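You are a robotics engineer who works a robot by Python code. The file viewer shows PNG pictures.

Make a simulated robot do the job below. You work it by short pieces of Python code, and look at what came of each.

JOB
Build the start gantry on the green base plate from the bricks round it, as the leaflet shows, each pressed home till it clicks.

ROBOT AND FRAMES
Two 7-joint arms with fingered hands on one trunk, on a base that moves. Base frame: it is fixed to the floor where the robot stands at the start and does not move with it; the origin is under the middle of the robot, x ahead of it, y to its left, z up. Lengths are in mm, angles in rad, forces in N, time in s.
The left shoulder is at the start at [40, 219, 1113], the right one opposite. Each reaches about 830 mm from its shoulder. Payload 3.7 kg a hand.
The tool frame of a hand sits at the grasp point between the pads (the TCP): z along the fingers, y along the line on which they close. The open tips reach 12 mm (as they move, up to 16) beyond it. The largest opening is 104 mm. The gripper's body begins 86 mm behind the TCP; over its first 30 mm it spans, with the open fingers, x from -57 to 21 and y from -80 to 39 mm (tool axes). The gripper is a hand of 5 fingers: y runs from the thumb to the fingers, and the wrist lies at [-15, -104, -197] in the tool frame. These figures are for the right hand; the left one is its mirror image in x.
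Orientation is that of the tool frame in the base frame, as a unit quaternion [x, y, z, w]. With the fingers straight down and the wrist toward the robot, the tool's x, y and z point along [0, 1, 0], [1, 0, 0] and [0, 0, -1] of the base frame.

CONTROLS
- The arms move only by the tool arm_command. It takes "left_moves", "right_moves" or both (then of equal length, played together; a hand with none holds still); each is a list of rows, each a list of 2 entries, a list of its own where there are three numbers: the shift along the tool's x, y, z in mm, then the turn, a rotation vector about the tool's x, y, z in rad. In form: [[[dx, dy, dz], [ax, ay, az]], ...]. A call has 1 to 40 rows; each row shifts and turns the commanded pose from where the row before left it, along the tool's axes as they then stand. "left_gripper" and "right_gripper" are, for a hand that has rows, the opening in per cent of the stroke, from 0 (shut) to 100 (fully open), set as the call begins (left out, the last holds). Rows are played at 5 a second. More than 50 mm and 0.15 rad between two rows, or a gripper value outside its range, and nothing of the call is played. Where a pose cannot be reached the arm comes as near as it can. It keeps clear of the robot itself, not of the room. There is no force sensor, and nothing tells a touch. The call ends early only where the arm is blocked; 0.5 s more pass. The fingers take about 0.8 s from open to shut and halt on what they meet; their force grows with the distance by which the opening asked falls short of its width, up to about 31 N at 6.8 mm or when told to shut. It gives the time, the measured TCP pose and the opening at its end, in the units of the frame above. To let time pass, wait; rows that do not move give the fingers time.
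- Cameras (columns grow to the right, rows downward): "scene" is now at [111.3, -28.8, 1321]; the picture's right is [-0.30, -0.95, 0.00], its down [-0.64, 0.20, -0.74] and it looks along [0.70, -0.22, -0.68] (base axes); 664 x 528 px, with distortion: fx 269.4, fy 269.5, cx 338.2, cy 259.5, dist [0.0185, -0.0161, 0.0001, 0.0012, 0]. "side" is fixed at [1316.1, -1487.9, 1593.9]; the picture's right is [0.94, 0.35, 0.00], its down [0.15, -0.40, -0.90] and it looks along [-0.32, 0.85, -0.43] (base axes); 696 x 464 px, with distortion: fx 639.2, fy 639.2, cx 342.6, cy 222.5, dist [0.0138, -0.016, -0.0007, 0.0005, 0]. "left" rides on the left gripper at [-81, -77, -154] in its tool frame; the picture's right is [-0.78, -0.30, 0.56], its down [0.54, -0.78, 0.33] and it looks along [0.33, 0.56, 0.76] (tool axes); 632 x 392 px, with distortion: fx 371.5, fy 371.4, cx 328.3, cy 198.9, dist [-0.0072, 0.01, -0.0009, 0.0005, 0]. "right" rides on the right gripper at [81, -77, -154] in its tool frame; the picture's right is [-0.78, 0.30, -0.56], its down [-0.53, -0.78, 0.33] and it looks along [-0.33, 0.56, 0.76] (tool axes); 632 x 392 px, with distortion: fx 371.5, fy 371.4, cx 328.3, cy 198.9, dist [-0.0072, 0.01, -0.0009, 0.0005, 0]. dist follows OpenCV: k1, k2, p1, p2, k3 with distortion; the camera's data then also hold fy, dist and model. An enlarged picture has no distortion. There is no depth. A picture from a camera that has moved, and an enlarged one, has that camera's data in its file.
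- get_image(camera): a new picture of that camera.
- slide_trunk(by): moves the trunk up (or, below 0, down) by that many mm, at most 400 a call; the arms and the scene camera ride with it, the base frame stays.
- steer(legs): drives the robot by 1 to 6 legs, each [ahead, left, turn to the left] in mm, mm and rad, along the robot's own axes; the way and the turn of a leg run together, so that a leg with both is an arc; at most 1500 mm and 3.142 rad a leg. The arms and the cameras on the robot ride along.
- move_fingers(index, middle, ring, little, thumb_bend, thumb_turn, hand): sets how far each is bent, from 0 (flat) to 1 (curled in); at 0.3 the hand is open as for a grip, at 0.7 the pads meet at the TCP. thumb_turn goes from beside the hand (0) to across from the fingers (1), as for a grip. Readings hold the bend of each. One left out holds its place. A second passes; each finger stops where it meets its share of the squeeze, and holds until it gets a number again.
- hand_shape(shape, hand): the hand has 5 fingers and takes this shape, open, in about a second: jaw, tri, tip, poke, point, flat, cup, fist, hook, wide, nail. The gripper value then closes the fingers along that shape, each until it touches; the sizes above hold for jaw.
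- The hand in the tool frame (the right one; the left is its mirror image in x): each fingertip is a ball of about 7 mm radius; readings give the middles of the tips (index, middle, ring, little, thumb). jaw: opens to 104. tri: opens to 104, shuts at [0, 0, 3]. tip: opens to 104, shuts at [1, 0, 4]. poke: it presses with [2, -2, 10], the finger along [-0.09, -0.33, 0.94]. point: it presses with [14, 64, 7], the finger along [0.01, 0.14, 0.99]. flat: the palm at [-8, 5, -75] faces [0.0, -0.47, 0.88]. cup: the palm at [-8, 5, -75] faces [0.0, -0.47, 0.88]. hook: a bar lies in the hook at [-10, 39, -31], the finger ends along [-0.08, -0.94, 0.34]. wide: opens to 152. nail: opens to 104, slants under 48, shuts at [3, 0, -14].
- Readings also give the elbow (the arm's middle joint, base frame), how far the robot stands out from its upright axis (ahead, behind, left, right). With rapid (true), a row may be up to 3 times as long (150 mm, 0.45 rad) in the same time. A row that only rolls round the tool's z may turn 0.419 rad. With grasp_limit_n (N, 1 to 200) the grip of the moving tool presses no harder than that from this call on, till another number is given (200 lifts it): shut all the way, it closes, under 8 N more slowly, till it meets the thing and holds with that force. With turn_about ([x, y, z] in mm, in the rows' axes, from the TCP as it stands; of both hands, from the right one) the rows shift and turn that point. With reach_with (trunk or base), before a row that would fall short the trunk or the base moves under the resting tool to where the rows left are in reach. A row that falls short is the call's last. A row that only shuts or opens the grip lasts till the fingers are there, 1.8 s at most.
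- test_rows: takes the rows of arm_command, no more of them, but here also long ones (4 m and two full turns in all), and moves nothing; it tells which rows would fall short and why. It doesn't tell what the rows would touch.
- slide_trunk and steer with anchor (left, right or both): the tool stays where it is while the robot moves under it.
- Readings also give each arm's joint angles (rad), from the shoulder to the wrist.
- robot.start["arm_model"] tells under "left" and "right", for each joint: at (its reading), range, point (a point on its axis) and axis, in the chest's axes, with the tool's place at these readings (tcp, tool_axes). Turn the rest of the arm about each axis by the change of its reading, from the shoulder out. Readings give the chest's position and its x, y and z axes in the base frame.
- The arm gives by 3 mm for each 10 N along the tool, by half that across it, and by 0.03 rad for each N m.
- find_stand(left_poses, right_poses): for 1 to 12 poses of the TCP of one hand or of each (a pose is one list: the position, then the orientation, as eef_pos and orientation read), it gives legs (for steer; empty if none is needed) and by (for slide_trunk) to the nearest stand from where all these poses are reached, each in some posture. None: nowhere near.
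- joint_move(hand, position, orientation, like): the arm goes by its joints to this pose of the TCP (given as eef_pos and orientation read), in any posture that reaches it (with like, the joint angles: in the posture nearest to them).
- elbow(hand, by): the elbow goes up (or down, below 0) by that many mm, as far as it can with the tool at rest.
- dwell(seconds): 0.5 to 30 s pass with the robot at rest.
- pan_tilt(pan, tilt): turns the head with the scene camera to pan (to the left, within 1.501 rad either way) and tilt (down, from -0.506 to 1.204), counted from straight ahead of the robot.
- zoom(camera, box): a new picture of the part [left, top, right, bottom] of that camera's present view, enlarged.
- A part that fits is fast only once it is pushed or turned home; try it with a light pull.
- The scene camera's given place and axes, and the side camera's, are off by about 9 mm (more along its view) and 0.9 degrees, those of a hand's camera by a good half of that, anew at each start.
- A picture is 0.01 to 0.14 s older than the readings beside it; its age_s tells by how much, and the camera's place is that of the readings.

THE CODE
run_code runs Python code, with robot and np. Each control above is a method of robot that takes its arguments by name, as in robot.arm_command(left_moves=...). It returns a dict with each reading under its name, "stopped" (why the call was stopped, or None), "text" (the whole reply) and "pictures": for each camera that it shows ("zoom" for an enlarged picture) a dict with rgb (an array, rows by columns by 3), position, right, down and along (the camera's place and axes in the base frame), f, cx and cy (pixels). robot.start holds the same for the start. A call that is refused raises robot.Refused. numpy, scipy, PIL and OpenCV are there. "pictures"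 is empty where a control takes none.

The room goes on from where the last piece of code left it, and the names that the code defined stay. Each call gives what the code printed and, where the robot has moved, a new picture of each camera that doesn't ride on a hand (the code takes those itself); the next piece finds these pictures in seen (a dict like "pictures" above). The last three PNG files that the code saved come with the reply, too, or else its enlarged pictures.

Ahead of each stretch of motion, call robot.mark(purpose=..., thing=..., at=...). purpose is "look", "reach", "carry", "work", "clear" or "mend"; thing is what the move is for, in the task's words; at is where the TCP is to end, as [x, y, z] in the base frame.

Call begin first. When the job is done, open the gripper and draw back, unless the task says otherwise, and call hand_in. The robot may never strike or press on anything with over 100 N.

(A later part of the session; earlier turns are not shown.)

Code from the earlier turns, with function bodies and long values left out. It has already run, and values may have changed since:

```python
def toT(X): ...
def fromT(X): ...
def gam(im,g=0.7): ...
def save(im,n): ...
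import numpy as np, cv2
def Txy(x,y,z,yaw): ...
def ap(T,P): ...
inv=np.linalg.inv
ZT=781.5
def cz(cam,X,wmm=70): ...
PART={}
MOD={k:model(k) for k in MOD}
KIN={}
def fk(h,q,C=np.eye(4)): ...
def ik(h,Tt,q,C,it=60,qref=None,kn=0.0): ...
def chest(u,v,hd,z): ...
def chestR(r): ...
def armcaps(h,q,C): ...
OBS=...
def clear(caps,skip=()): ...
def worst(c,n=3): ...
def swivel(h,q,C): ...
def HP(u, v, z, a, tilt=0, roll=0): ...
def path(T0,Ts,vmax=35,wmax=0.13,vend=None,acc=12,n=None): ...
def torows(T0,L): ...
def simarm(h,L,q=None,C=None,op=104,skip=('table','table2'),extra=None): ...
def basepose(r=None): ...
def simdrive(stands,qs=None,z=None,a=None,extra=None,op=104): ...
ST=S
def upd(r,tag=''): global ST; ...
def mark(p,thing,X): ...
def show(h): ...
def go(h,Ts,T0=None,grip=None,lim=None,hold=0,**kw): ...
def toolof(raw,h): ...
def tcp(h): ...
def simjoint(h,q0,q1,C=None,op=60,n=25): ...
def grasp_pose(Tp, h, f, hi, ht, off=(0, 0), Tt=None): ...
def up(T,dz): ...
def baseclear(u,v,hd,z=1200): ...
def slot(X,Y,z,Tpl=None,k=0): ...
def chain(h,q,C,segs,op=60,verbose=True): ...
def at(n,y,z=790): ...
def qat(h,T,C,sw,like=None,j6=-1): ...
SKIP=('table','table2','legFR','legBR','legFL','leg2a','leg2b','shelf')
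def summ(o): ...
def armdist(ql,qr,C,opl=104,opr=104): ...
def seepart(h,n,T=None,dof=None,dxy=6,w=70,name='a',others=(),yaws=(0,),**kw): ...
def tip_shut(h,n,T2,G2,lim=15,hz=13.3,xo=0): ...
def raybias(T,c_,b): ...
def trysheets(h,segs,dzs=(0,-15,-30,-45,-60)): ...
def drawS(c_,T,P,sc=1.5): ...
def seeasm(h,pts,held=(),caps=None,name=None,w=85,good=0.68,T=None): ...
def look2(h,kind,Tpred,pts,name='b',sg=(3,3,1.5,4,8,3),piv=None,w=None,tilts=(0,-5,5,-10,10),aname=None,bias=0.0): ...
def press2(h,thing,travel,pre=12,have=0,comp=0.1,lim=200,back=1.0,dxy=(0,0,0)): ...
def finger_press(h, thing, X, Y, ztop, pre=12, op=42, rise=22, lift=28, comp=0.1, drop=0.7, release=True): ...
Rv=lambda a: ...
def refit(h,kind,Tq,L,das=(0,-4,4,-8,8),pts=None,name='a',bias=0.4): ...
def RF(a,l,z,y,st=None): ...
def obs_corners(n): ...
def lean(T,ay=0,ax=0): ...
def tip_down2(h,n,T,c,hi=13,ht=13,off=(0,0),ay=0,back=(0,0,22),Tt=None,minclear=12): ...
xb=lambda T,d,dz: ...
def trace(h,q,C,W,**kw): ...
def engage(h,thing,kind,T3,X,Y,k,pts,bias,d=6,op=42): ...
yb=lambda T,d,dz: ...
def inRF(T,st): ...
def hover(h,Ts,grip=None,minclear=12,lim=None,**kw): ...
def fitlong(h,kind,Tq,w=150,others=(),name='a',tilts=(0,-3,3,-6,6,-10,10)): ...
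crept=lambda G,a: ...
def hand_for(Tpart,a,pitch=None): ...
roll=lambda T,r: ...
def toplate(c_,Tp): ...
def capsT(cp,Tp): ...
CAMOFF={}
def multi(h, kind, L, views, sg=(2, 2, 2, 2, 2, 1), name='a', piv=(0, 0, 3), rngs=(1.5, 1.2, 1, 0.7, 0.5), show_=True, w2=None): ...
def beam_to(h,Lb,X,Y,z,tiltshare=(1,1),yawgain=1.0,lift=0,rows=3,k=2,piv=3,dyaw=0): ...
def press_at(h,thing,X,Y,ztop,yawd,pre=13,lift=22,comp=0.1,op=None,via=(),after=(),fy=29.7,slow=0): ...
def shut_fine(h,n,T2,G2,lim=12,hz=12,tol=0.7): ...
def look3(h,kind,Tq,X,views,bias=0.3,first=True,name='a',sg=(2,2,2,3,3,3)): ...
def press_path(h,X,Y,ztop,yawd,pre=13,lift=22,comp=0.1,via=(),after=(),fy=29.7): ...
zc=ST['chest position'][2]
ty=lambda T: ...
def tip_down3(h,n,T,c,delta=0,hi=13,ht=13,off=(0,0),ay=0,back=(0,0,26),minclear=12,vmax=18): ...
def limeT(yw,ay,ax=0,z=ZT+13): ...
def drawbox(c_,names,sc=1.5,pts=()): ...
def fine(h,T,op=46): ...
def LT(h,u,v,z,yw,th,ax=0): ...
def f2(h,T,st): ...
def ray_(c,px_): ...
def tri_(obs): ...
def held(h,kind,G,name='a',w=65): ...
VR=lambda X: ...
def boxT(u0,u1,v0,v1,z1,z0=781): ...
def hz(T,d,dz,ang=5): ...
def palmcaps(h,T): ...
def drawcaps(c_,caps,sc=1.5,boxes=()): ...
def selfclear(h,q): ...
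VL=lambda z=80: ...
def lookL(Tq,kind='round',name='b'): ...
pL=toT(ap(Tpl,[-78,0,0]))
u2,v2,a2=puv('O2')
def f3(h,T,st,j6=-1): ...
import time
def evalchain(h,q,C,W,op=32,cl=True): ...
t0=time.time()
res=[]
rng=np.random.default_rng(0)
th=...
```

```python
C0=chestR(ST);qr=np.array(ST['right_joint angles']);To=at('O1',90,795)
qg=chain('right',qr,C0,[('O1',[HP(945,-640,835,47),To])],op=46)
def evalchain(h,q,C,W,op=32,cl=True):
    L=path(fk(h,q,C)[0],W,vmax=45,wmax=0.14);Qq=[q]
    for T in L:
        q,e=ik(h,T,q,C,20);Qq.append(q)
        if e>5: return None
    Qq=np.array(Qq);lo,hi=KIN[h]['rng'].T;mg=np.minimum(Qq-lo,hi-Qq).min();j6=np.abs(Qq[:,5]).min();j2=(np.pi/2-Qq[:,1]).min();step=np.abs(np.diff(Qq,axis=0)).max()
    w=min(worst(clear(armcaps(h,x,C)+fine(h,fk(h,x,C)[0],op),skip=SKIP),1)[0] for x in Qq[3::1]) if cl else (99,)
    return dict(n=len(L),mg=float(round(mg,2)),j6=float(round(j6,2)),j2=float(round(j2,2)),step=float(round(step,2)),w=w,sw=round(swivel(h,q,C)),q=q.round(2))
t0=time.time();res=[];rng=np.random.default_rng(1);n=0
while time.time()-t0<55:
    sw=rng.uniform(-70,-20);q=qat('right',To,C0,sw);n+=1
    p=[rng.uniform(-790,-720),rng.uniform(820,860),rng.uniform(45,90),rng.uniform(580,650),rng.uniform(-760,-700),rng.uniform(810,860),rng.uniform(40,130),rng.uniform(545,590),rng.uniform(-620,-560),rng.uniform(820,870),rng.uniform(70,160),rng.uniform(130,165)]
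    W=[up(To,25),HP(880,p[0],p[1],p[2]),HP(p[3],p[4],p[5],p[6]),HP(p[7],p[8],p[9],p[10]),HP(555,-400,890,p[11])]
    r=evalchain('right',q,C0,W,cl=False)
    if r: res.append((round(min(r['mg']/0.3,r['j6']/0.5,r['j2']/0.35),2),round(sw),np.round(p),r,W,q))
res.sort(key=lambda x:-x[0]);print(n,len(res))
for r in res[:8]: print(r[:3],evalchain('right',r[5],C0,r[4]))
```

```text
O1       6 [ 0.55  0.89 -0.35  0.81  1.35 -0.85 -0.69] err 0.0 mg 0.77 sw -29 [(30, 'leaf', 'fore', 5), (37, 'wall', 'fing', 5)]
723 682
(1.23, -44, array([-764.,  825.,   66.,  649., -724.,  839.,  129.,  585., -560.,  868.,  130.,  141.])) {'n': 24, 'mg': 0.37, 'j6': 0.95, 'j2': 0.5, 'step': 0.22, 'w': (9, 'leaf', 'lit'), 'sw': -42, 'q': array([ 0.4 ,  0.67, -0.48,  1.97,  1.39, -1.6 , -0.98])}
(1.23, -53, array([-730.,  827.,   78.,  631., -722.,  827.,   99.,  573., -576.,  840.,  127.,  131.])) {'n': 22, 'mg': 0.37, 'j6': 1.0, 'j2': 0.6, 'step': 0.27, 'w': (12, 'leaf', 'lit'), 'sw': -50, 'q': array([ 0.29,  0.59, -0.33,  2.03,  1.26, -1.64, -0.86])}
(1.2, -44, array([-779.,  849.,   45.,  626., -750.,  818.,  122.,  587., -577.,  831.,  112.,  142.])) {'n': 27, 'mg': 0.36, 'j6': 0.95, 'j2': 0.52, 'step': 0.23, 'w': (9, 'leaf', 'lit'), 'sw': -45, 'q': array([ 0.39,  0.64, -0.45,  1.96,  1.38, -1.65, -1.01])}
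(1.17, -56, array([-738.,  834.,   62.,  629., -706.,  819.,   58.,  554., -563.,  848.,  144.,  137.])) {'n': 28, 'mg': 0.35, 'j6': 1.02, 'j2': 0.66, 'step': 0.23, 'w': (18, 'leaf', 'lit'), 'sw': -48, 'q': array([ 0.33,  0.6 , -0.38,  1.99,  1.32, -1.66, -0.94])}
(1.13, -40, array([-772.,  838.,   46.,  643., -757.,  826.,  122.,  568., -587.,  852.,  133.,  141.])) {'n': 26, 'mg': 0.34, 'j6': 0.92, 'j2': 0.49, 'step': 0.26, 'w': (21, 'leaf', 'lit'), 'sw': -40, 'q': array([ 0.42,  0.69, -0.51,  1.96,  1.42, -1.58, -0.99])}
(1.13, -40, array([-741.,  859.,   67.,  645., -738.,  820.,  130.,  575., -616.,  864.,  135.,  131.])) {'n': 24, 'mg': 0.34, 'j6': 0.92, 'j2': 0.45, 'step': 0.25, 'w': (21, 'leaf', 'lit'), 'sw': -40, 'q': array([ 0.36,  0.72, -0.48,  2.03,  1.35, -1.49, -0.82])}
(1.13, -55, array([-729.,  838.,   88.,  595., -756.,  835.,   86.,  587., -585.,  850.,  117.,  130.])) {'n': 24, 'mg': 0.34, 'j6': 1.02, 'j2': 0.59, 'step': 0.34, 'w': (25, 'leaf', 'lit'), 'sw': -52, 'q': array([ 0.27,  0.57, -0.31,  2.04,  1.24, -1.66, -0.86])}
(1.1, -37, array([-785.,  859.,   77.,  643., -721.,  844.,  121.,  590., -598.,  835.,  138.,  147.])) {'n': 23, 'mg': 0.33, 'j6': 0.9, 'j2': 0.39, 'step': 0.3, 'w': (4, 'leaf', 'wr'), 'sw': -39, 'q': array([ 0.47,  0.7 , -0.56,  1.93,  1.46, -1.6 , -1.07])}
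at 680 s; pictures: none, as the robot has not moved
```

```python
t0=time.time();res=[];rng=np.random.default_rng(2);n=0
bp=basepose();stS2=(bp[0]-8,bp[1]+25,54);CS2=chest(stS2[0],stS2[1],np.radians(54),zc);print(stS2,baseclear(*stS2,zc))
TpO=HP(pL[0],pL[1],ZT+87,180.6)
while time.time()-t0<45:
    n+=1
    p=[rng.uniform(-770,-720),rng.uniform(815,845),rng.uniform(50,85),rng.uniform(600,650),rng.uniform(-770,-710),rng.uniform(812,835),rng.uniform(70,125),rng.uniform(540,570),rng.uniform(-620,-560),rng.uniform(820,860),rng.uniform(110,145),rng.uniform(135,165)]
    W=[up(To,22),HP(880,p[0],p[1],p[2]),HP(p[3],p[4],p[5],p[6]),HP(p[7],p[8],p[9],p[10]),HP(545,-400,895,p[11])]
    r=evalchain('right',qg,C0,W,cl=True)
    if r: res.append((round(min(r['mg']/0.3,r['j6']/0.5,r['j2']/0.3,r['w'][0]/35,0.3/r['step']),2),np.round(p),r,W))
res.sort(key=lambda x:-x[0]);print(n,len(res))
for r in res[:5]: print(r[:3])
Wsw=res[0][3];q1=res[0][2]['q'];print(toT(fk('right',q1,CS2)[0][:3,3]),ty(fk('right',q1,CS2)[0]))
print(evalchain('right',q1,CS2,[HP(535,-240,905,172),up(TpO,25),TpO]))
```

```text
(np.float64(184.1580295940431), np.float64(-482.70781130738465), 54) 102
261 226
(0.6, array([-760.,  829.,   56.,  640., -733.,  819.,  124.,  550., -580.,  849.,  119.,  135.]), {'n': 25, 'mg': 0.19, 'j6': 0.85, 'j2': 0.3, 'step': 0.42, 'w': (21, 'leaf', 'lit'), 'sw': -35, 'q': array([ 0.44,  0.78, -0.59,  2.04,  1.42, -1.44, -0.85])})
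(0.57, array([-769.,  824.,   50.,  641., -763.,  813.,  124.,  553., -601.,  822.,  124.,  146.]), {'n': 26, 'mg': 0.17, 'j6': 0.83, 'j2': 0.37, 'step': 0.33, 'w': (23, 'leaf', 'lit'), 'sw': -37, 'q': array([ 0.49,  0.73, -0.6 ,  1.97,  1.47, -1.56, -1.01])})
(0.53, array([-770.,  838.,   51.,  631., -738.,  833.,  120.,  551., -585.,  825.,  129.,  144.]), {'n': 25, 'mg': 0.16, 'j6': 0.85, 'j2': 0.34, 'step': 0.36, 'w': (27, 'leaf', 'lit'), 'sw': -37, 'q': array([ 0.47,  0.73, -0.59,  1.99,  1.46, -1.54, -0.98])})
(0.51, array([-760.,  827.,   60.,  624., -721.,  823.,  124.,  567., -607.,  825.,  134.,  146.]), {'n': 24, 'mg': 0.2, 'j6': 0.85, 'j2': 0.3, 'step': 0.35, 'w': (18, 'leaf', 'lit'), 'sw': -37, 'q': array([ 0.49,  0.73, -0.6 ,  1.97,  1.47, -1.56, -1.01])})
(0.5, array([-754.,  829.,   51.,  612., -719.,  833.,  125.,  547., -585.,  842.,  140.,  147.]), {'n': 24, 'mg': 0.15, 'j6': 0.83, 'j2': 0.22, 'step': 0.44, 'w': (30, 'leaf', 'lit'), 'sw': -37, 'q': array([ 0.5 ,  0.73, -0.61,  1.97,  1.48, -1.57, -1.03])})
[ 500.8  -291.1   895.82] 149.62788944298447
{'n': 8, 'mg': 0.25, 'j6': 1.44, 'j2': 0.79, 'step': 0.22, 'w': (42, 'leaf', 'elb'), 'sw': -41, 'q': array([ 0.89,  0.34, -0.84,  1.2 ,  1.46, -1.71, -1.55])}
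at 680 s; pictures: none, as the robot has not moved
```

```python
ql=np.array(ST['left_joint angles']);qrP=qat('right',TpO,CS2,-41)
stL=(185,85,-28);CL=chest(stL[0],stL[1],np.radians(stL[2]),zc);print(baseclear(*stL,zc))
for th in (-15,-22,-28):
    Tg2=LT('left',u2,v2,ZT+13,a2+90,th);print(th,f3('left',Tg2,stL),worst(clear(fine('left',Tg2)+palmcaps('left',Tg2),skip=SKIP),2))
Tg2=LT('left',u2,v2,ZT+13,a2+90,-25)
for P in [(400,230,935,-38),(420,300,925,-10),(440,340,915,10),(460,300,920,0)]:
    r=evalchain('left',ql,C0,[up(tcp('left'),20),RF(*P)]);print(P,r)
    if r is None: continue
    q=r['q'];print('  apart',armdist(q,qrP,CS2,46,46))
    print('  ',evalchain('left',q,CL,[LT('left',740,170,895,10,-10),LT('left',890,185,860,24,-25),up(Tg2,30),Tg2]))
```

```text
78
-15 (564, '-80:0.68/7lid -70:0.75/7lid -60:0.83/8lid -50:0.89/9lid -40:0.89/10lid -30:0.89/11lid -20:0.89/13lid -10:0.89/15lid 0:0.89/16lid 10:0.89/18lid 20:0.73/20lid 30:0.51/22lid 40:0.30/23lid') [(1, 'gauge', 'th'), (31, 'case', 'th')]
-22 (557, '-80:0.69/25lid -70:0.77/26lid -60:0.85/27lid -50:0.93/28lid -40:0.95/30lid -30:0.95/31lid -20:0.95/33knob -10:0.95/33knob 0:0.95/33knob 10:0.95/33knob 20:0.75/33knob 30:0.52/33knob 40:0.31/33knob') [(1, 'gauge', 'th'), (31, 'case', 'th')]
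-28 (553, '-80:0.70/25knob -70:0.78/25knob -60:0.86/25knob -50:0.94/25knob -40:0.98/25knob -30:0.98/25knob -20:0.98/25knob -10:0.98/25knob 0:0.98/25knob 10:0.98/25knob 20:0.78/24knob 30:0.54/24knob 40:0.32/24knob') [(1, 'gauge', 'th'), (31, 'case', 'th')]
(400, 230, 935, -38) {'n': 9, 'mg': 0.32, 'j6': 1.5, 'j2': 0.88, 'step': 0.11, 'w': (175, 'leaf', 'idx'), 'sw': -48, 'q': array([ 0.18,  0.69, -0.09,  2.19,  0.95, -1.5 , -0.11])}
  apart 228
   {'n': 19, 'mg': 0.22, 'j6': 0.85, 'j2': 0.88, 'step': 0.22, 'w': (8, 'gauge', 'th'), 'sw': -75, 'q': array([ 0.56,  0.33,  0.09,  1.  ,  0.07, -0.85,  0.89])}
(420, 300, 925, -10) {'n': 11, 'mg': 0.31, 'j6': 1.49, 'j2': 0.89, 'step': 0.1, 'w': (167, 'leaf', 'idx'), 'sw': -49, 'q': array([ 0.09,  0.68,  0.03,  2.17,  0.69, -1.49,  0.2 ])}
  apart 282
   {'n': 15, 'mg': 0.31, 'j6': 0.85, 'j2': 0.89, 'step': 0.23, 'w': (8, 'gauge', 'th'), 'sw': -75, 'q': array([ 0.56,  0.34,  0.08,  1.  ,  0.07, -0.85,  0.9 ])}
(440, 340, 915, 10) {'n': 13, 'mg': 0.33, 'j6': 1.53, 'j2': 0.95, 'step': 0.08, 'w': (163, 'leaf', 'idx'), 'sw': -53, 'q': array([ 0.12,  0.62,  0.04,  2.1 ,  0.45, -1.55,  0.42])}
  apart 282
   {'n': 13, 'mg': 0.38, 'j6': 0.85, 'j2': 0.95, 'step': 0.22, 'w': (8, 'gauge', 'th'), 'sw': -75, 'q': array([ 0.56,  0.33,  0.09,  1.  ,  0.07, -0.85,  0.89])}
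(460, 300, 920, 0) {'n': 11, 'mg': 0.39, 'j6': 1.53, 'j2': 0.97, 'step': 0.08, 'w': (164, 'leaf', 'idx'), 'sw': -54, 'q': array([ 0.22,  0.6 , -0.07,  2.06,  0.51, -1.53,  0.32])}
  apart 276
   {'n': 14, 'mg': 0.37, 'j6': 0.85, 'j2': 0.97, 'step': 0.23, 'w': (8, 'gauge', 'th'), 'sw': -75, 'q': array([ 0.56,  0.34,  0.08,  1.  ,  0.07, -0.85,  0.9 ])}
at 680 s; pictures: none, as the robot has not moved
```

```python
h='right'
T,c,G=seepart(h,'O1',dxy=8,w=90,yaws=(0,-4,4))
save(gam(robot.get_image(camera='right')['pictures']['right']['rgb'],0.7),'b')
print(MOD['slope'].keys())
```

```text
O1 right [ 951.41 -605.95  780.11] yaw -43.53 [(219, 267, 0.084)] tips in part [  53.03  -65.24   77.75   54.17 -127.94   78.72]
dict_keys(['kind', 'P', 'T', 'K', 'pl', 'cyl', 'h', 'st', 'V'])
at 680 s; pictures: a.png, b.png
```

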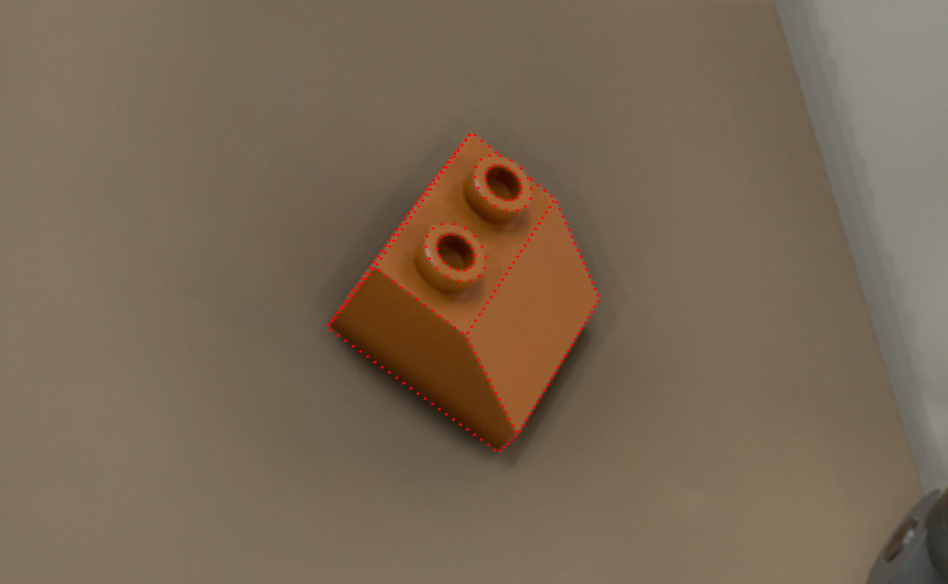

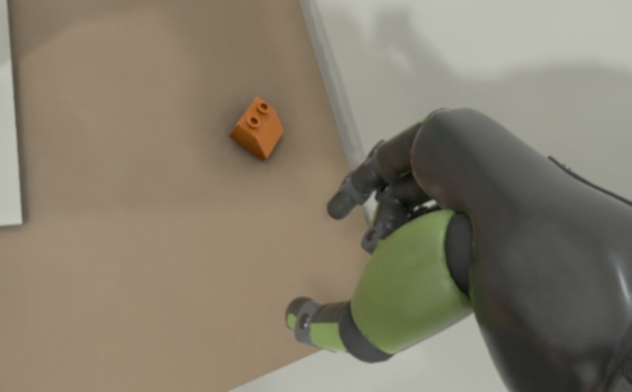

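```python
PART['O1'][1]=T;f=np.array(ST['right_fingertips'])[[0,4]];f=np.array([[0.3,f[0,1],4.5],[0.3,f[1,1],3.2]])
Tg=grasp_pose(T,h,f,12.6,12.6,off=(1.75,0));T0=toolof(c['raw'],h);print(ap(inv(T)@Tg,f).ravel())
Tv=up(Tg,36);Lr=path(T0,[Tv,Tg],vmax=20,acc=5,vend=4);Tl0=tcp('left');Ll=path(Tl0,[up(Tl0,18),RF(450,320,920,5)],vmax=45,acc=8)
n=max(len(Lr),len(Ll));Lr=[T0]*(n-len(Lr))+Lr;Ll=Ll+[Ll[-1]]*(n-len(Ll))
sr=simarm('right',Lr,op=48);sl=simarm('left',Ll,op=46);print(n,sr,sl)
for X in Lr[-7:]: print(ap(inv(T)@X,f).ravel().round(1))
assert sr['worst'][0][0]>20 and sl['margin']>0.2
mark('reach','orange slope brick',Tg[:3,3])
upd(robot.arm_command(right_moves=torows(T0,Lr),left_moves=torows(Tl0,Ll)),'go');show('left');show('right')
T2,c2,G2=seepart(h,'O1',dxy=3,w=70)
cs=cz('scene',np.r_[fromT([760,-690]),1000],300);save(gam(cs['rgb'],0.7),'b')
```

```text
[ -1.75  31.36  12.6   -1.75 -31.36  12.6 ]
15 {'q': array([ 0.54,  0.89, -0.33,  0.81,  1.37, -0.84, -0.72]), 'err': np.float64(0.0), 'margin': np.float64(0.78), 'sw': -30, 'worst': [(28, 'leaf', 'cam', 6), (37, 'wall', 'fing', 10), (58, 'supR', 'cam', 14)]} {'q': array([ 0.17,  0.61, -0.01,  2.09,  0.48, -1.55,  0.37]), 'err': np.float64(0.1), 'margin': np.float64(0.34), 'sw': -53, 'worst': [(137, 'leaf', 'fing', 0), (170, 'legFL', 'fing', 7), (173, 'supL', 'fing', 0)]}
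[ 11.6   7.4  68.5  12.2 -55.3  68.8]
[  3.2  22.4  61.7   3.4 -40.3  61.8]
[ -1.7  31.3  49.9  -1.7 -31.4  49.9]
[ -1.8  31.4  36.4  -1.7 -31.4  36.4]
[ -1.8  31.4  25.7  -1.7 -31.4  25.7]
[ -1.8  31.4  17.8  -1.7 -31.4  17.8]
[ -1.8  31.4  12.6  -1.7 -31.4  12.6]
left tcp [331.3   26.58 919.9 ] ypr [44.6  -0.13 -0.09] w 43.8 elbow [  12.19 -135.77  967.5 ] q [ 0.16  0.61  0.01  2.1   0.48 -1.55  0.36] chest [ 192.09 -506.59   39.75] 1221.4 t 683.3
right tcp [ 949.66 -603.23  796.4 ] ypr [46.35 -1.19 -0.13] w 47.2 elbow [ 606.29 -762.6  1054.4 ] q [ 0.52  0.89 -0.31  0.84  1.35 -0.84 -0.7 ] chest [ 192.09 -506.59   39.75] 1221.4 t 683.3
O1 right [ 951.4  -606.6   780.09] yaw -43.85 [(238, 257, 0.05)] tips in part [ -3.09  30.88  13.81  -4.18 -31.83  13.5 ]
at 683 s; pictures: scene, side, a.png, b.png
```

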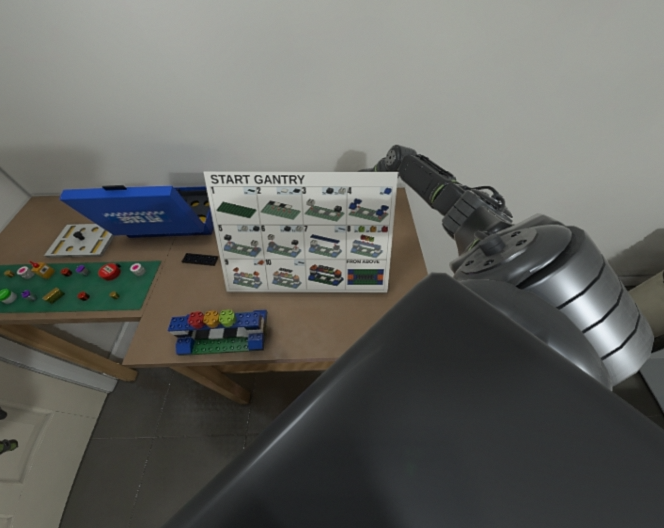

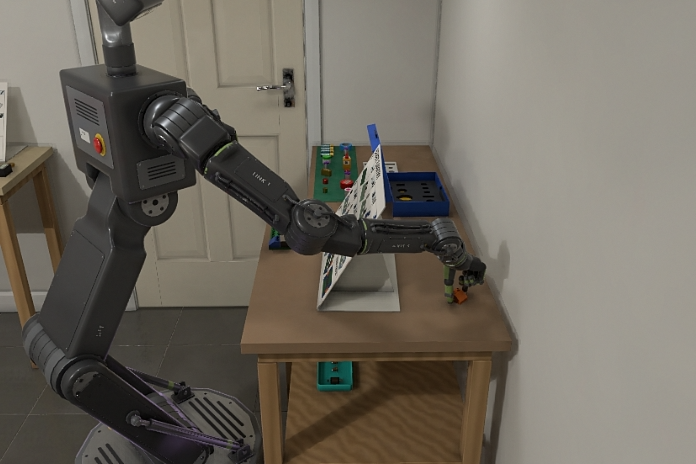

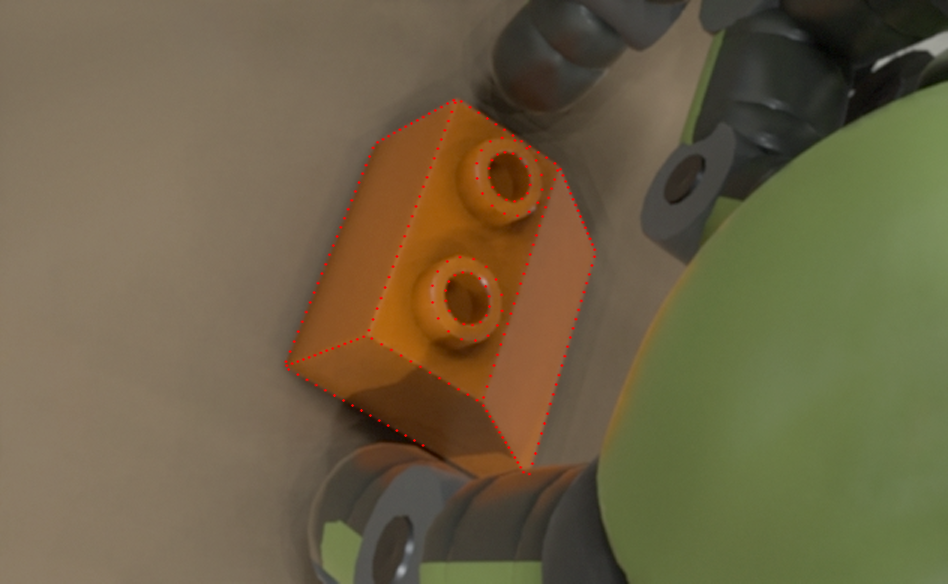

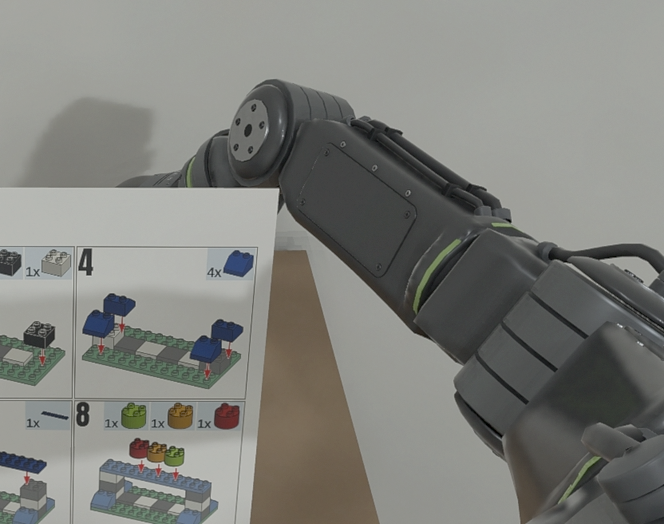

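```python
T3,c3,G3=tip_shut(h,'O1',T2,G2,lim=12,hz=12.8,xo=-1.9);GO=G3
print(np.array(ST['right_fingertips'])[[0,4]].ravel())
```

```text
corr [ 1.73  0.48 -0.85] w 29.2
O1 right [ 953.27 -604.41  779.82] yaw -43.66 [(191, 212, 0.056)] tips in part [ -0.91  20.44  12.4   -1.16 -22.58  12.74]
[ -0.2  21.6   4.1   0.  -21.4   2.9]
at 685 s; pictures: scene, side, a.png
```

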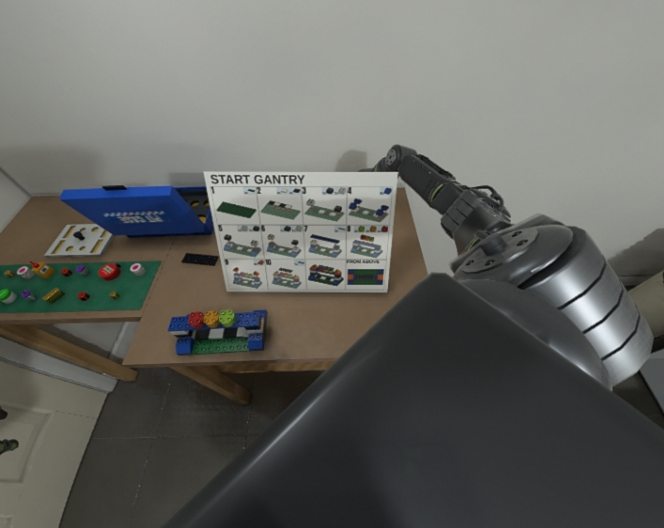

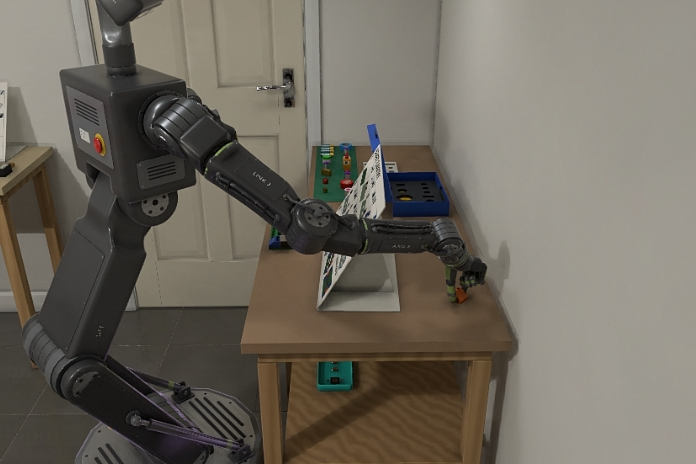

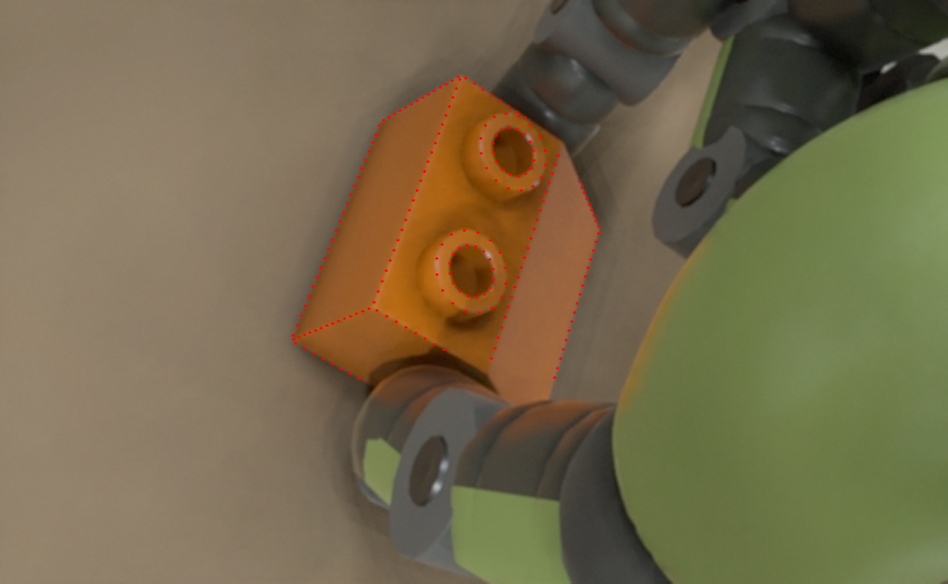

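```python
Tpl=PART['G'][1]
TsO=slot(-80,0,74,Tpl,2)
mark('carry','orange slope brick',(TsO@inv(GO))[:3,3]);print(toT((TsO@inv(GO))[:3,3]),ty(TsO@inv(GO)))
T0=tcp(h);W1=[up(T0,22),HP(875,-745,830,60)];print(evalchain(h,np.array(ST['right_joint angles']),chestR(ST),W1))
go(h,W1,T0=T0,vmax=32,acc=6);show(h)
GO2=held(h,'slope',GO)
C0=chestR(ST);qr=np.array(ST['right_joint angles']);print(swivel(h,qr,C0))
Wsw=[HP(630,-735,822,112),HP(545,-585,845,125),HP(542,-400,895,145)]
for sw in (None,-30,-40,-50):
    q=qr if sw is None else qat(h,tcp(h),C0,sw);print(sw,fk(h,q,C0)[1][3][2].round(),evalchain(h,q,C0,Wsw))
```

```text
[ 531.22 -161.28  871.09] -179.53226414815475
{'n': 7, 'mg': 0.78, 'j6': 0.84, 'j2': 0.39, 'step': 0.17, 'w': (33, 'leaf', 'cam'), 'sw': -9, 'q': array([-0.11,  1.18,  0.08,  1.05,  1.84, -0.98, -1.12])}
right tcp [ 877.51 -747.42  831.  ] ypr [60.09  0.22 -0.13] w 26.5 elbow [ 553.68 -873.68 1098.  ] q [-0.11  1.18  0.08  1.04  1.83 -0.99 -1.12] chest [ 190.43 -507.95   39.75] 1221.4 t 687.2
[(190, 207, 0.054)] slip [ 0.47  0.61 -0.09  0.21 -0.75 -0.23]
-9.650508614904567
None 1100.0 {'n': 18, 'mg': 0.15, 'j6': 0.99, 'j2': 0.3, 'step': 0.39, 'w': (27, 'leaf', 'lit'), 'sw': -36, 'q': array([ 0.49,  0.74, -0.61,  1.98,  1.47, -1.54, -0.99])}
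-30 1058.0 {'n': 18, 'mg': 0.3, 'j6': 1.17, 'j2': 0.56, 'step': 0.25, 'w': (27, 'leaf', 'lit'), 'sw': -45, 'q': array([ 0.4 ,  0.63, -0.46,  1.98,  1.39, -1.68, -1.01])}
-40 1041.0 {'n': 18, 'mg': 0.23, 'j6': 1.26, 'j2': 0.64, 'step': 0.21, 'w': (27, 'leaf', 'lit'), 'sw': -52, 'q': array([ 0.36,  0.54, -0.37,  1.98,  1.33, -1.78, -1.03])}
-50 1025.0 {'n': 18, 'mg': 0.12, 'j6': 1.35, 'j2': 0.71, 'step': 0.18, 'w': (27, 'leaf', 'lit'), 'sw': -60, 'q': array([ 0.32,  0.43, -0.27,  1.98,  1.25, -1.89, -1.07])}
at 687 s; pictures: scene, side, a.png
```

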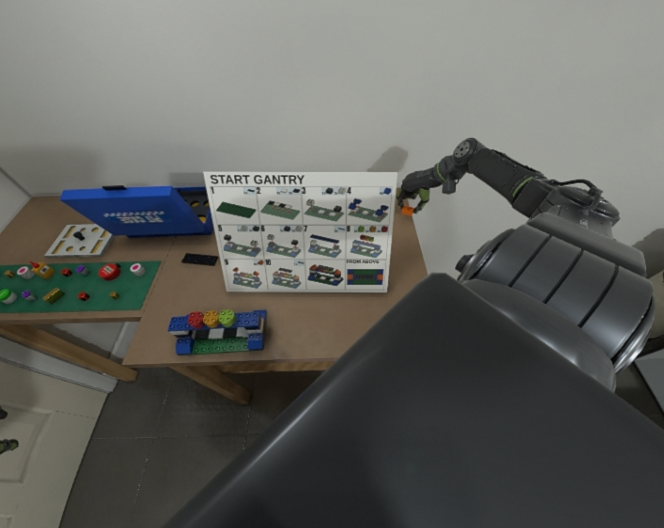

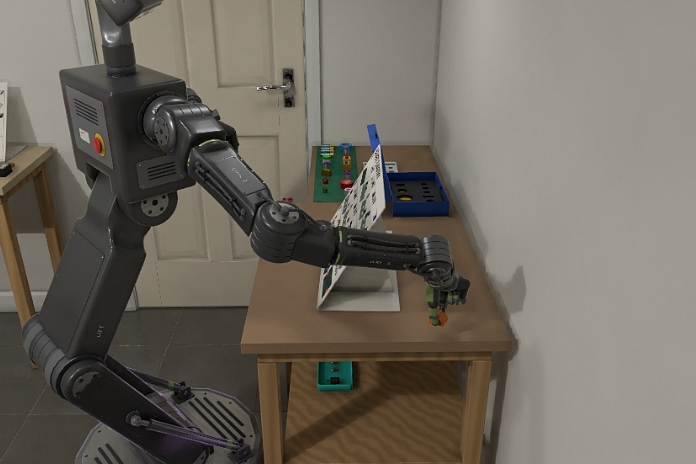

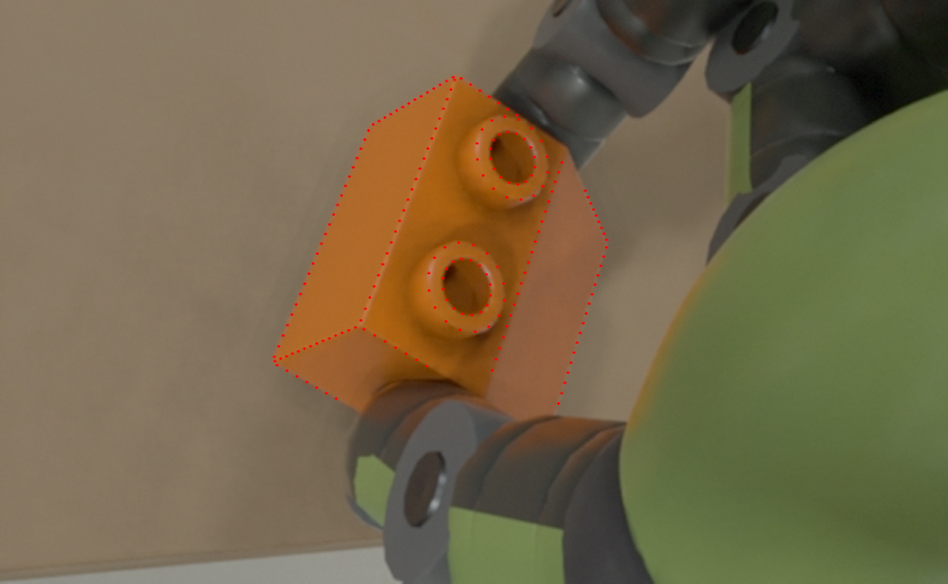

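```python
upd(robot.elbow(hand='right',by=-32),'el');show(h)
C0=chestR(ST);qr=np.array(ST['right_joint angles']);print(swivel(h,qr,C0))
Wsw=[HP(625,-750,822,110),HP(535,-600,845,125),HP(545,-400,905,145),HP(560,-330,912,155)]
r=evalchain(h,qr,C0,Wsw);print(r)
L=path(tcp(h),Wsw,vmax=40,wmax=0.13,acc=7);t=robot.test_rows(right_moves=torows(tcp(h),L))['text'];print(len(L),t[:60])
OBS['model']=(Tpl@Txy(0,0,47,0),np.array([96,48,47.]));print(simarm(h,L,op=32));del OBS['model']
assert t.startswith('every row') and r['w'][0]>28 and r['mg']>0.2
upd(robot.arm_command(right_moves=torows(tcp(h),L)),'go');show(h);print(ST['stopped'])
GO3=held(h,'slope',GO2)
```

```text
right tcp [ 877.9  -747.26  831.5 ] ypr [59.97  0.13  0.22] w 26.5 elbow [ 546.37 -860.93 1074.2 ] q [-0.06  1.06  0.25  1.04  1.61 -1.11 -1.11] chest [ 190.37 -507.82   39.74] 1221.9 t 688.1
-23.45859980144335
{'n': 20, 'mg': 0.25, 'j6': 1.12, 'j2': 0.51, 'step': 0.3, 'w': (39, 'leaf', 'lit'), 'sw': -46, 'q': array([ 0.69,  0.48, -0.65,  1.69,  1.44, -1.73, -1.14])}
24 every row is in reach
right fingertips at the last pose, as 
{'q': array([ 0.69,  0.47, -0.64,  1.69,  1.43, -1.74, -1.14]), 'err': np.float64(0.1), 'margin': np.float64(0.25), 'sw': -47, 'worst': [(26, 'model', 'fing', 21), (29, 'leaf', 'fing', 10), (78, 'legFR', 'fing', 11)]}
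right tcp [ 559.6  -330.94  908.7 ] ypr [155.14  -0.16   0.16] w 27.3 elbow [ 593.55 -630.95 1011.1 ] q [ 0.68  0.48 -0.65  1.71  1.44 -1.74 -1.14] chest [ 190.19 -505.68   39.75] 1221.6 t 693.9
None
[(163, 202, 0.051)] slip [ 0.27 -0.31  0.39 -0.38  0.14  1.57]
at 694 s; pictures: scene, side, a.png
```

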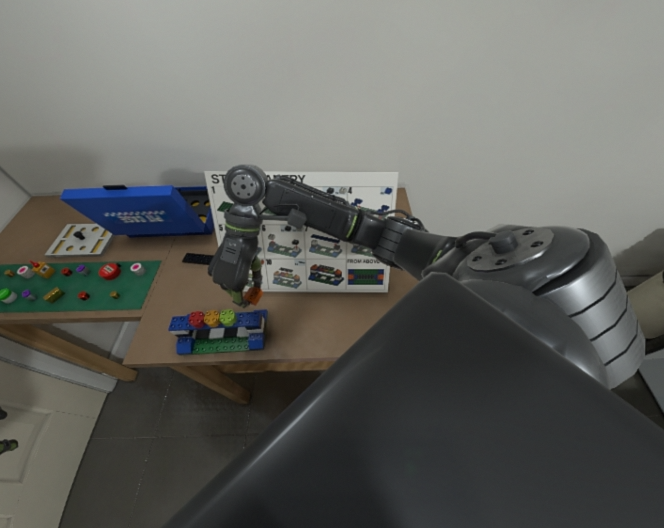

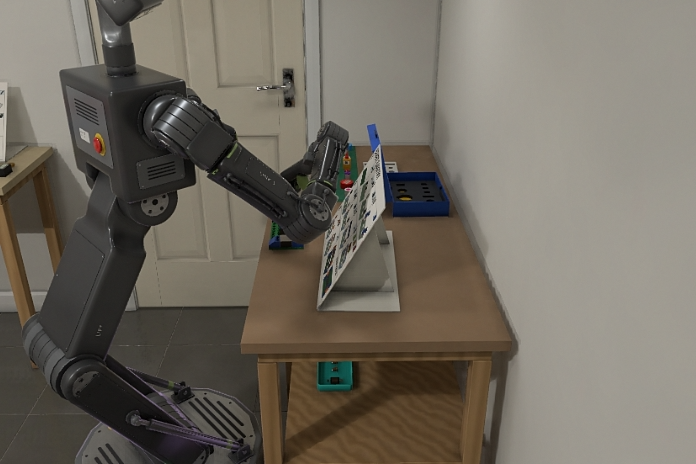

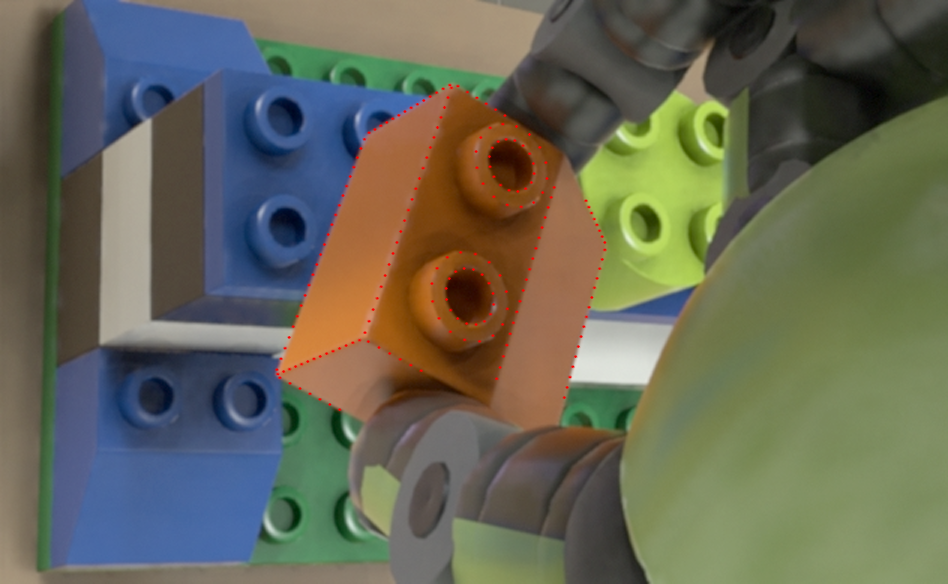

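```python
qr=np.array(ST['right_joint angles']);ql=np.array(ST['left_joint angles'])
TpO=slot(-80,0,74,Tpl,2)@inv(GO3)
OBS['model']=(Tpl@Txy(0,0,47,0),np.array([96,48,47.]))
for st in [(178,-470,58),(190,-460,54),(185,-440,52),(185,-420,50)]:
    C=chest(st[0],st[1],np.radians(st[2]),zc);print(st,baseclear(*st,zc),simdrive([st],{'left':ql,'right':qr},op=32)[1][:3])
    M=OBS.pop('model');print('   ',toT(fk(h,qr,C)[0][:3,3]).round(),evalchain(h,qr,C,[up(TpO,35),TpO]))
    r=evalchain(h,qr,C,[up(TpO,35),TpO]);print('    press',evalchain(h,r['q'],C,[up(TpO,27),yb(up(TpO,25),-30,0),yb(up(TpO,0),-30,0)]));OBS['model']=M
del OBS['model']
```

```text
(178, -470, 58) 115 [(26, 'model', 'r_fing', 0.04), (56, 'leaf', 'r_elb', 0.38), (70, 'supR', 'r_elb', 0.46)]
    [ 472. -190.  912.] {'n': 5, 'mg': 0.19, 'j6': 1.74, 'j2': 1.09, 'step': 0.17, 'w': (70, 'leaf', 'elb'), 'sw': -45, 'q': array([ 0.78,  0.44, -0.68,  1.32,  1.44, -1.77, -1.5 ])}
    press {'n': 5, 'mg': 0.18, 'j6': 1.77, 'j2': 1.11, 'step': 0.08, 'w': (61, 'leaf', 'fore'), 'sw': -44, 'q': array([ 0.82,  0.45, -0.67,  1.22,  1.45, -1.79, -1.59])}
(190, -460, 54) 111 [(26, 'model', 'r_fing', 0.04), (51, 'leaf', 'r_elb', 0.88), (67, 'supR', 'r_elb', 0.58)]
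    [ 503. -201.  912.] {'n': 5, 'mg': 0.19, 'j6': 1.74, 'j2': 1.09, 'step': 0.17, 'w': (68, 'leaf', 'elb'), 'sw': -46, 'q': array([ 0.8 ,  0.37, -0.73,  1.31,  1.43, -1.77, -1.5 ])}
    press {'n': 5, 'mg': 0.18, 'j6': 1.77, 'j2': 1.18, 'step': 0.08, 'w': (60, 'leaf', 'fore'), 'sw': -45, 'q': array([ 0.84,  0.38, -0.72,  1.22,  1.44, -1.79, -1.58])}
(185, -440, 52) 127 [(26, 'model', 'r_fing', 0.04), (55, 'leaf', 'r_elb', 0.62), (70, 'supR', 'r_elb', 0.54)]
    [ 507. -192.  912.] {'n': 5, 'mg': 0.17, 'j6': 1.74, 'j2': 1.09, 'step': 0.15, 'w': (70, 'leaf', 'elb'), 'sw': -45, 'q': array([ 0.78,  0.38, -0.73,  1.35,  1.44, -1.78, -1.5 ])}
    press {'n': 5, 'mg': 0.16, 'j6': 1.78, 'j2': 1.17, 'step': 0.08, 'w': (61, 'leaf', 'fore'), 'sw': -44, 'q': array([ 0.82,  0.39, -0.72,  1.25,  1.44, -1.81, -1.58])}
(185, -420, 50) 140 [(26, 'model', 'r_fing', 0.04), (57, 'leaf', 'r_elb', 0.62), (71, 'supR', 'r_elb', 0.5)]
    [ 515. -184.  912.] {'n': 6, 'mg': 0.17, 'j6': 1.74, 'j2': 1.09, 'step': 0.1, 'w': (66, 'leaf', 'elb'), 'sw': -45, 'q': array([ 0.77,  0.39, -0.74,  1.4 ,  1.44, -1.8 , -1.5 ])}
    press {'n': 5, 'mg': 0.15, 'j6': 1.8, 'j2': 1.16, 'step': 0.08, 'w': (61, 'leaf', 'fore'), 'sw': -44, 'q': array([ 0.8 ,  0.4 , -0.73,  1.3 ,  1.45, -1.82, -1.58])}
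at 694 s; pictures: none, as the robot has not moved
```

```python
st=(188,-455,54);legs,w=simdrive([st],{'left':ql,'right':qr},op=32);print(legs,w[:3])
upd(robot.steer(legs=legs),'steer');show(h);print(ST['stopped'])
Th=slot(-81,0,70.4+15,Tpl,2)@inv(GO3);T0=tcp(h);W=[up(Th,27),Th];L=path(T0,W,vmax=20,acc=6,vend=4);print(len(L),simarm(h,L,op=32))
for X in L: print(ap(inv(Tpl)@X@GO3,[0,0,0]).round(1))
```

```text
[[35.58312318016213, 36.34062473883661, 0.2487910342410603]] [(52, 'leaf', 'r_elb', 0.67), (67, 'supR', 'r_elb', 0.54), (85, 'legFR', 'base', 0.0)]
right tcp [ 502.35 -194.91  911.1 ] ypr [169.26   0.05   0.25] w 27.1 elbow [ 611.72 -476.53 1009.3 ] q [ 0.68  0.48 -0.65  1.71  1.44 -1.74 -1.14] chest [ 188.7  -453.48   53.85] 1220.5 t 695.8
None
7 {'q': array([ 0.8 ,  0.38, -0.72,  1.35,  1.45, -1.79, -1.47]), 'err': np.float64(0.1), 'margin': np.float64(0.18), 'sw': -46, 'worst': [(54, 'leaf', 'elb', 0), (86, 'supL', 'fore', 6), (92, 'lid', 'wr', 6)]}
[-51.  -25.6 112.9]
[-59.  -18.8 112.9]
[-70.9  -8.7 112.8]
[-81.   -0.1 111. ]
[-81.   -0.   99.3]
[-81.   -0.   90.8]
[-81.    0.   85.4]
at 696 s; pictures: scene, side
```

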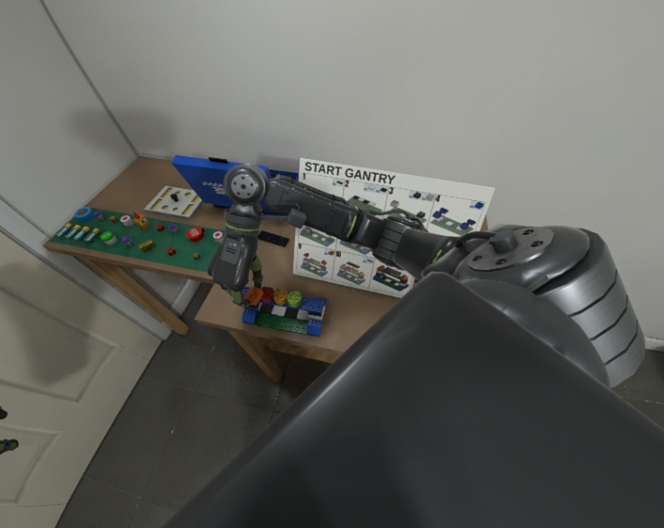

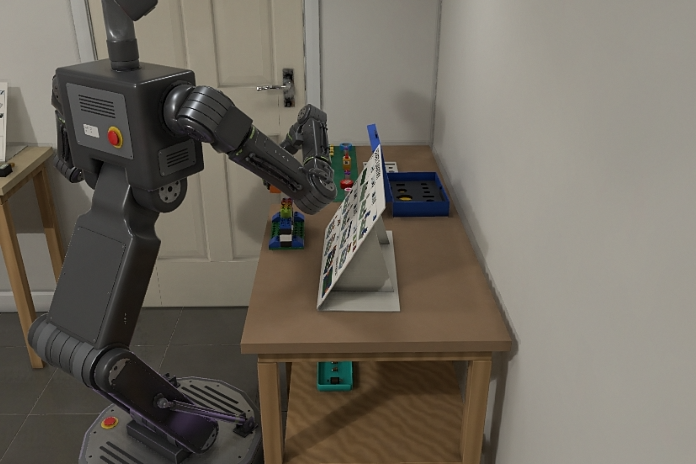

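```python
upd(robot.arm_command(right_moves=torows(T0,L)),'go');show(h)
CAMOFF.pop('scene',None)
def lookO(Tq,X,kind='slope',name='b',bias=0.3,z=80,sgn=1):
    pts=[(X*0.7,10*sgn,65),(X*0.8,30*sgn,15)]
    T2,Tpl,c2=look2(h,kind,Tq,pts,name=None,bias=bias)
    V={h:[((X,0,z),55),((X*0.75,15*sgn,45),110)],'scene':[((X,0,z),60),((X*0.3,-15,50),130)]}
    L=multi(h,kind,inv(Tpl)@T2,V,sg=(2,2,2,3,3,3),name=name,piv=(0,0,11));return PART['G'][1]@L,PART['G'][1],L
T2,Tpl,L2=lookO(tcp(h)@GO3,-80,z=92)
```

```text
right tcp [ 532.5  -160.32  882.2 ] ypr [179.09  -1.17   0.51] w 28.0 elbow [ 614.49 -434.28 1033.5 ] q [ 0.83  0.41 -0.77  1.36  1.49 -1.75 -1.46] chest [ 189.   -453.28   53.85] 1220.6 t 697.5
asm right [ 530.1  -239.1   779.59] yaw -89.38 tilt [0.15 0.14] [(743, 1020, 0.103), (575, 756, 0.103)] sd [0.04 0.07 0.17 0.05]
slope [(181, 202, 0.058)] in plate [-81.49   1.61  86.79   0.47   0.21  -0.72] tips in plate [-80.4 -16.1  99.4 -79.3  23.1 100.6]
  right [ 530.1  -239.13  779.59] -89.38 [(266, 275, 0.06), (822, 1216, 0.119)]
  scene [ 531.61 -239.21  780.87] -89.39 [(1321, 1599, 0.103), (2043, 2458, 0.091)]
slope [-81.41   1.58  86.93   0.38   0.27  -0.49] [(177, 202, 0.063), (156, 202, 0.119), (142, 181, 0.115), (147, 181, 0.127)] sd [0.06 0.08 0.1  0.3  0.21 0.23]
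at 698 s; pictures: scene, side, b.png
```

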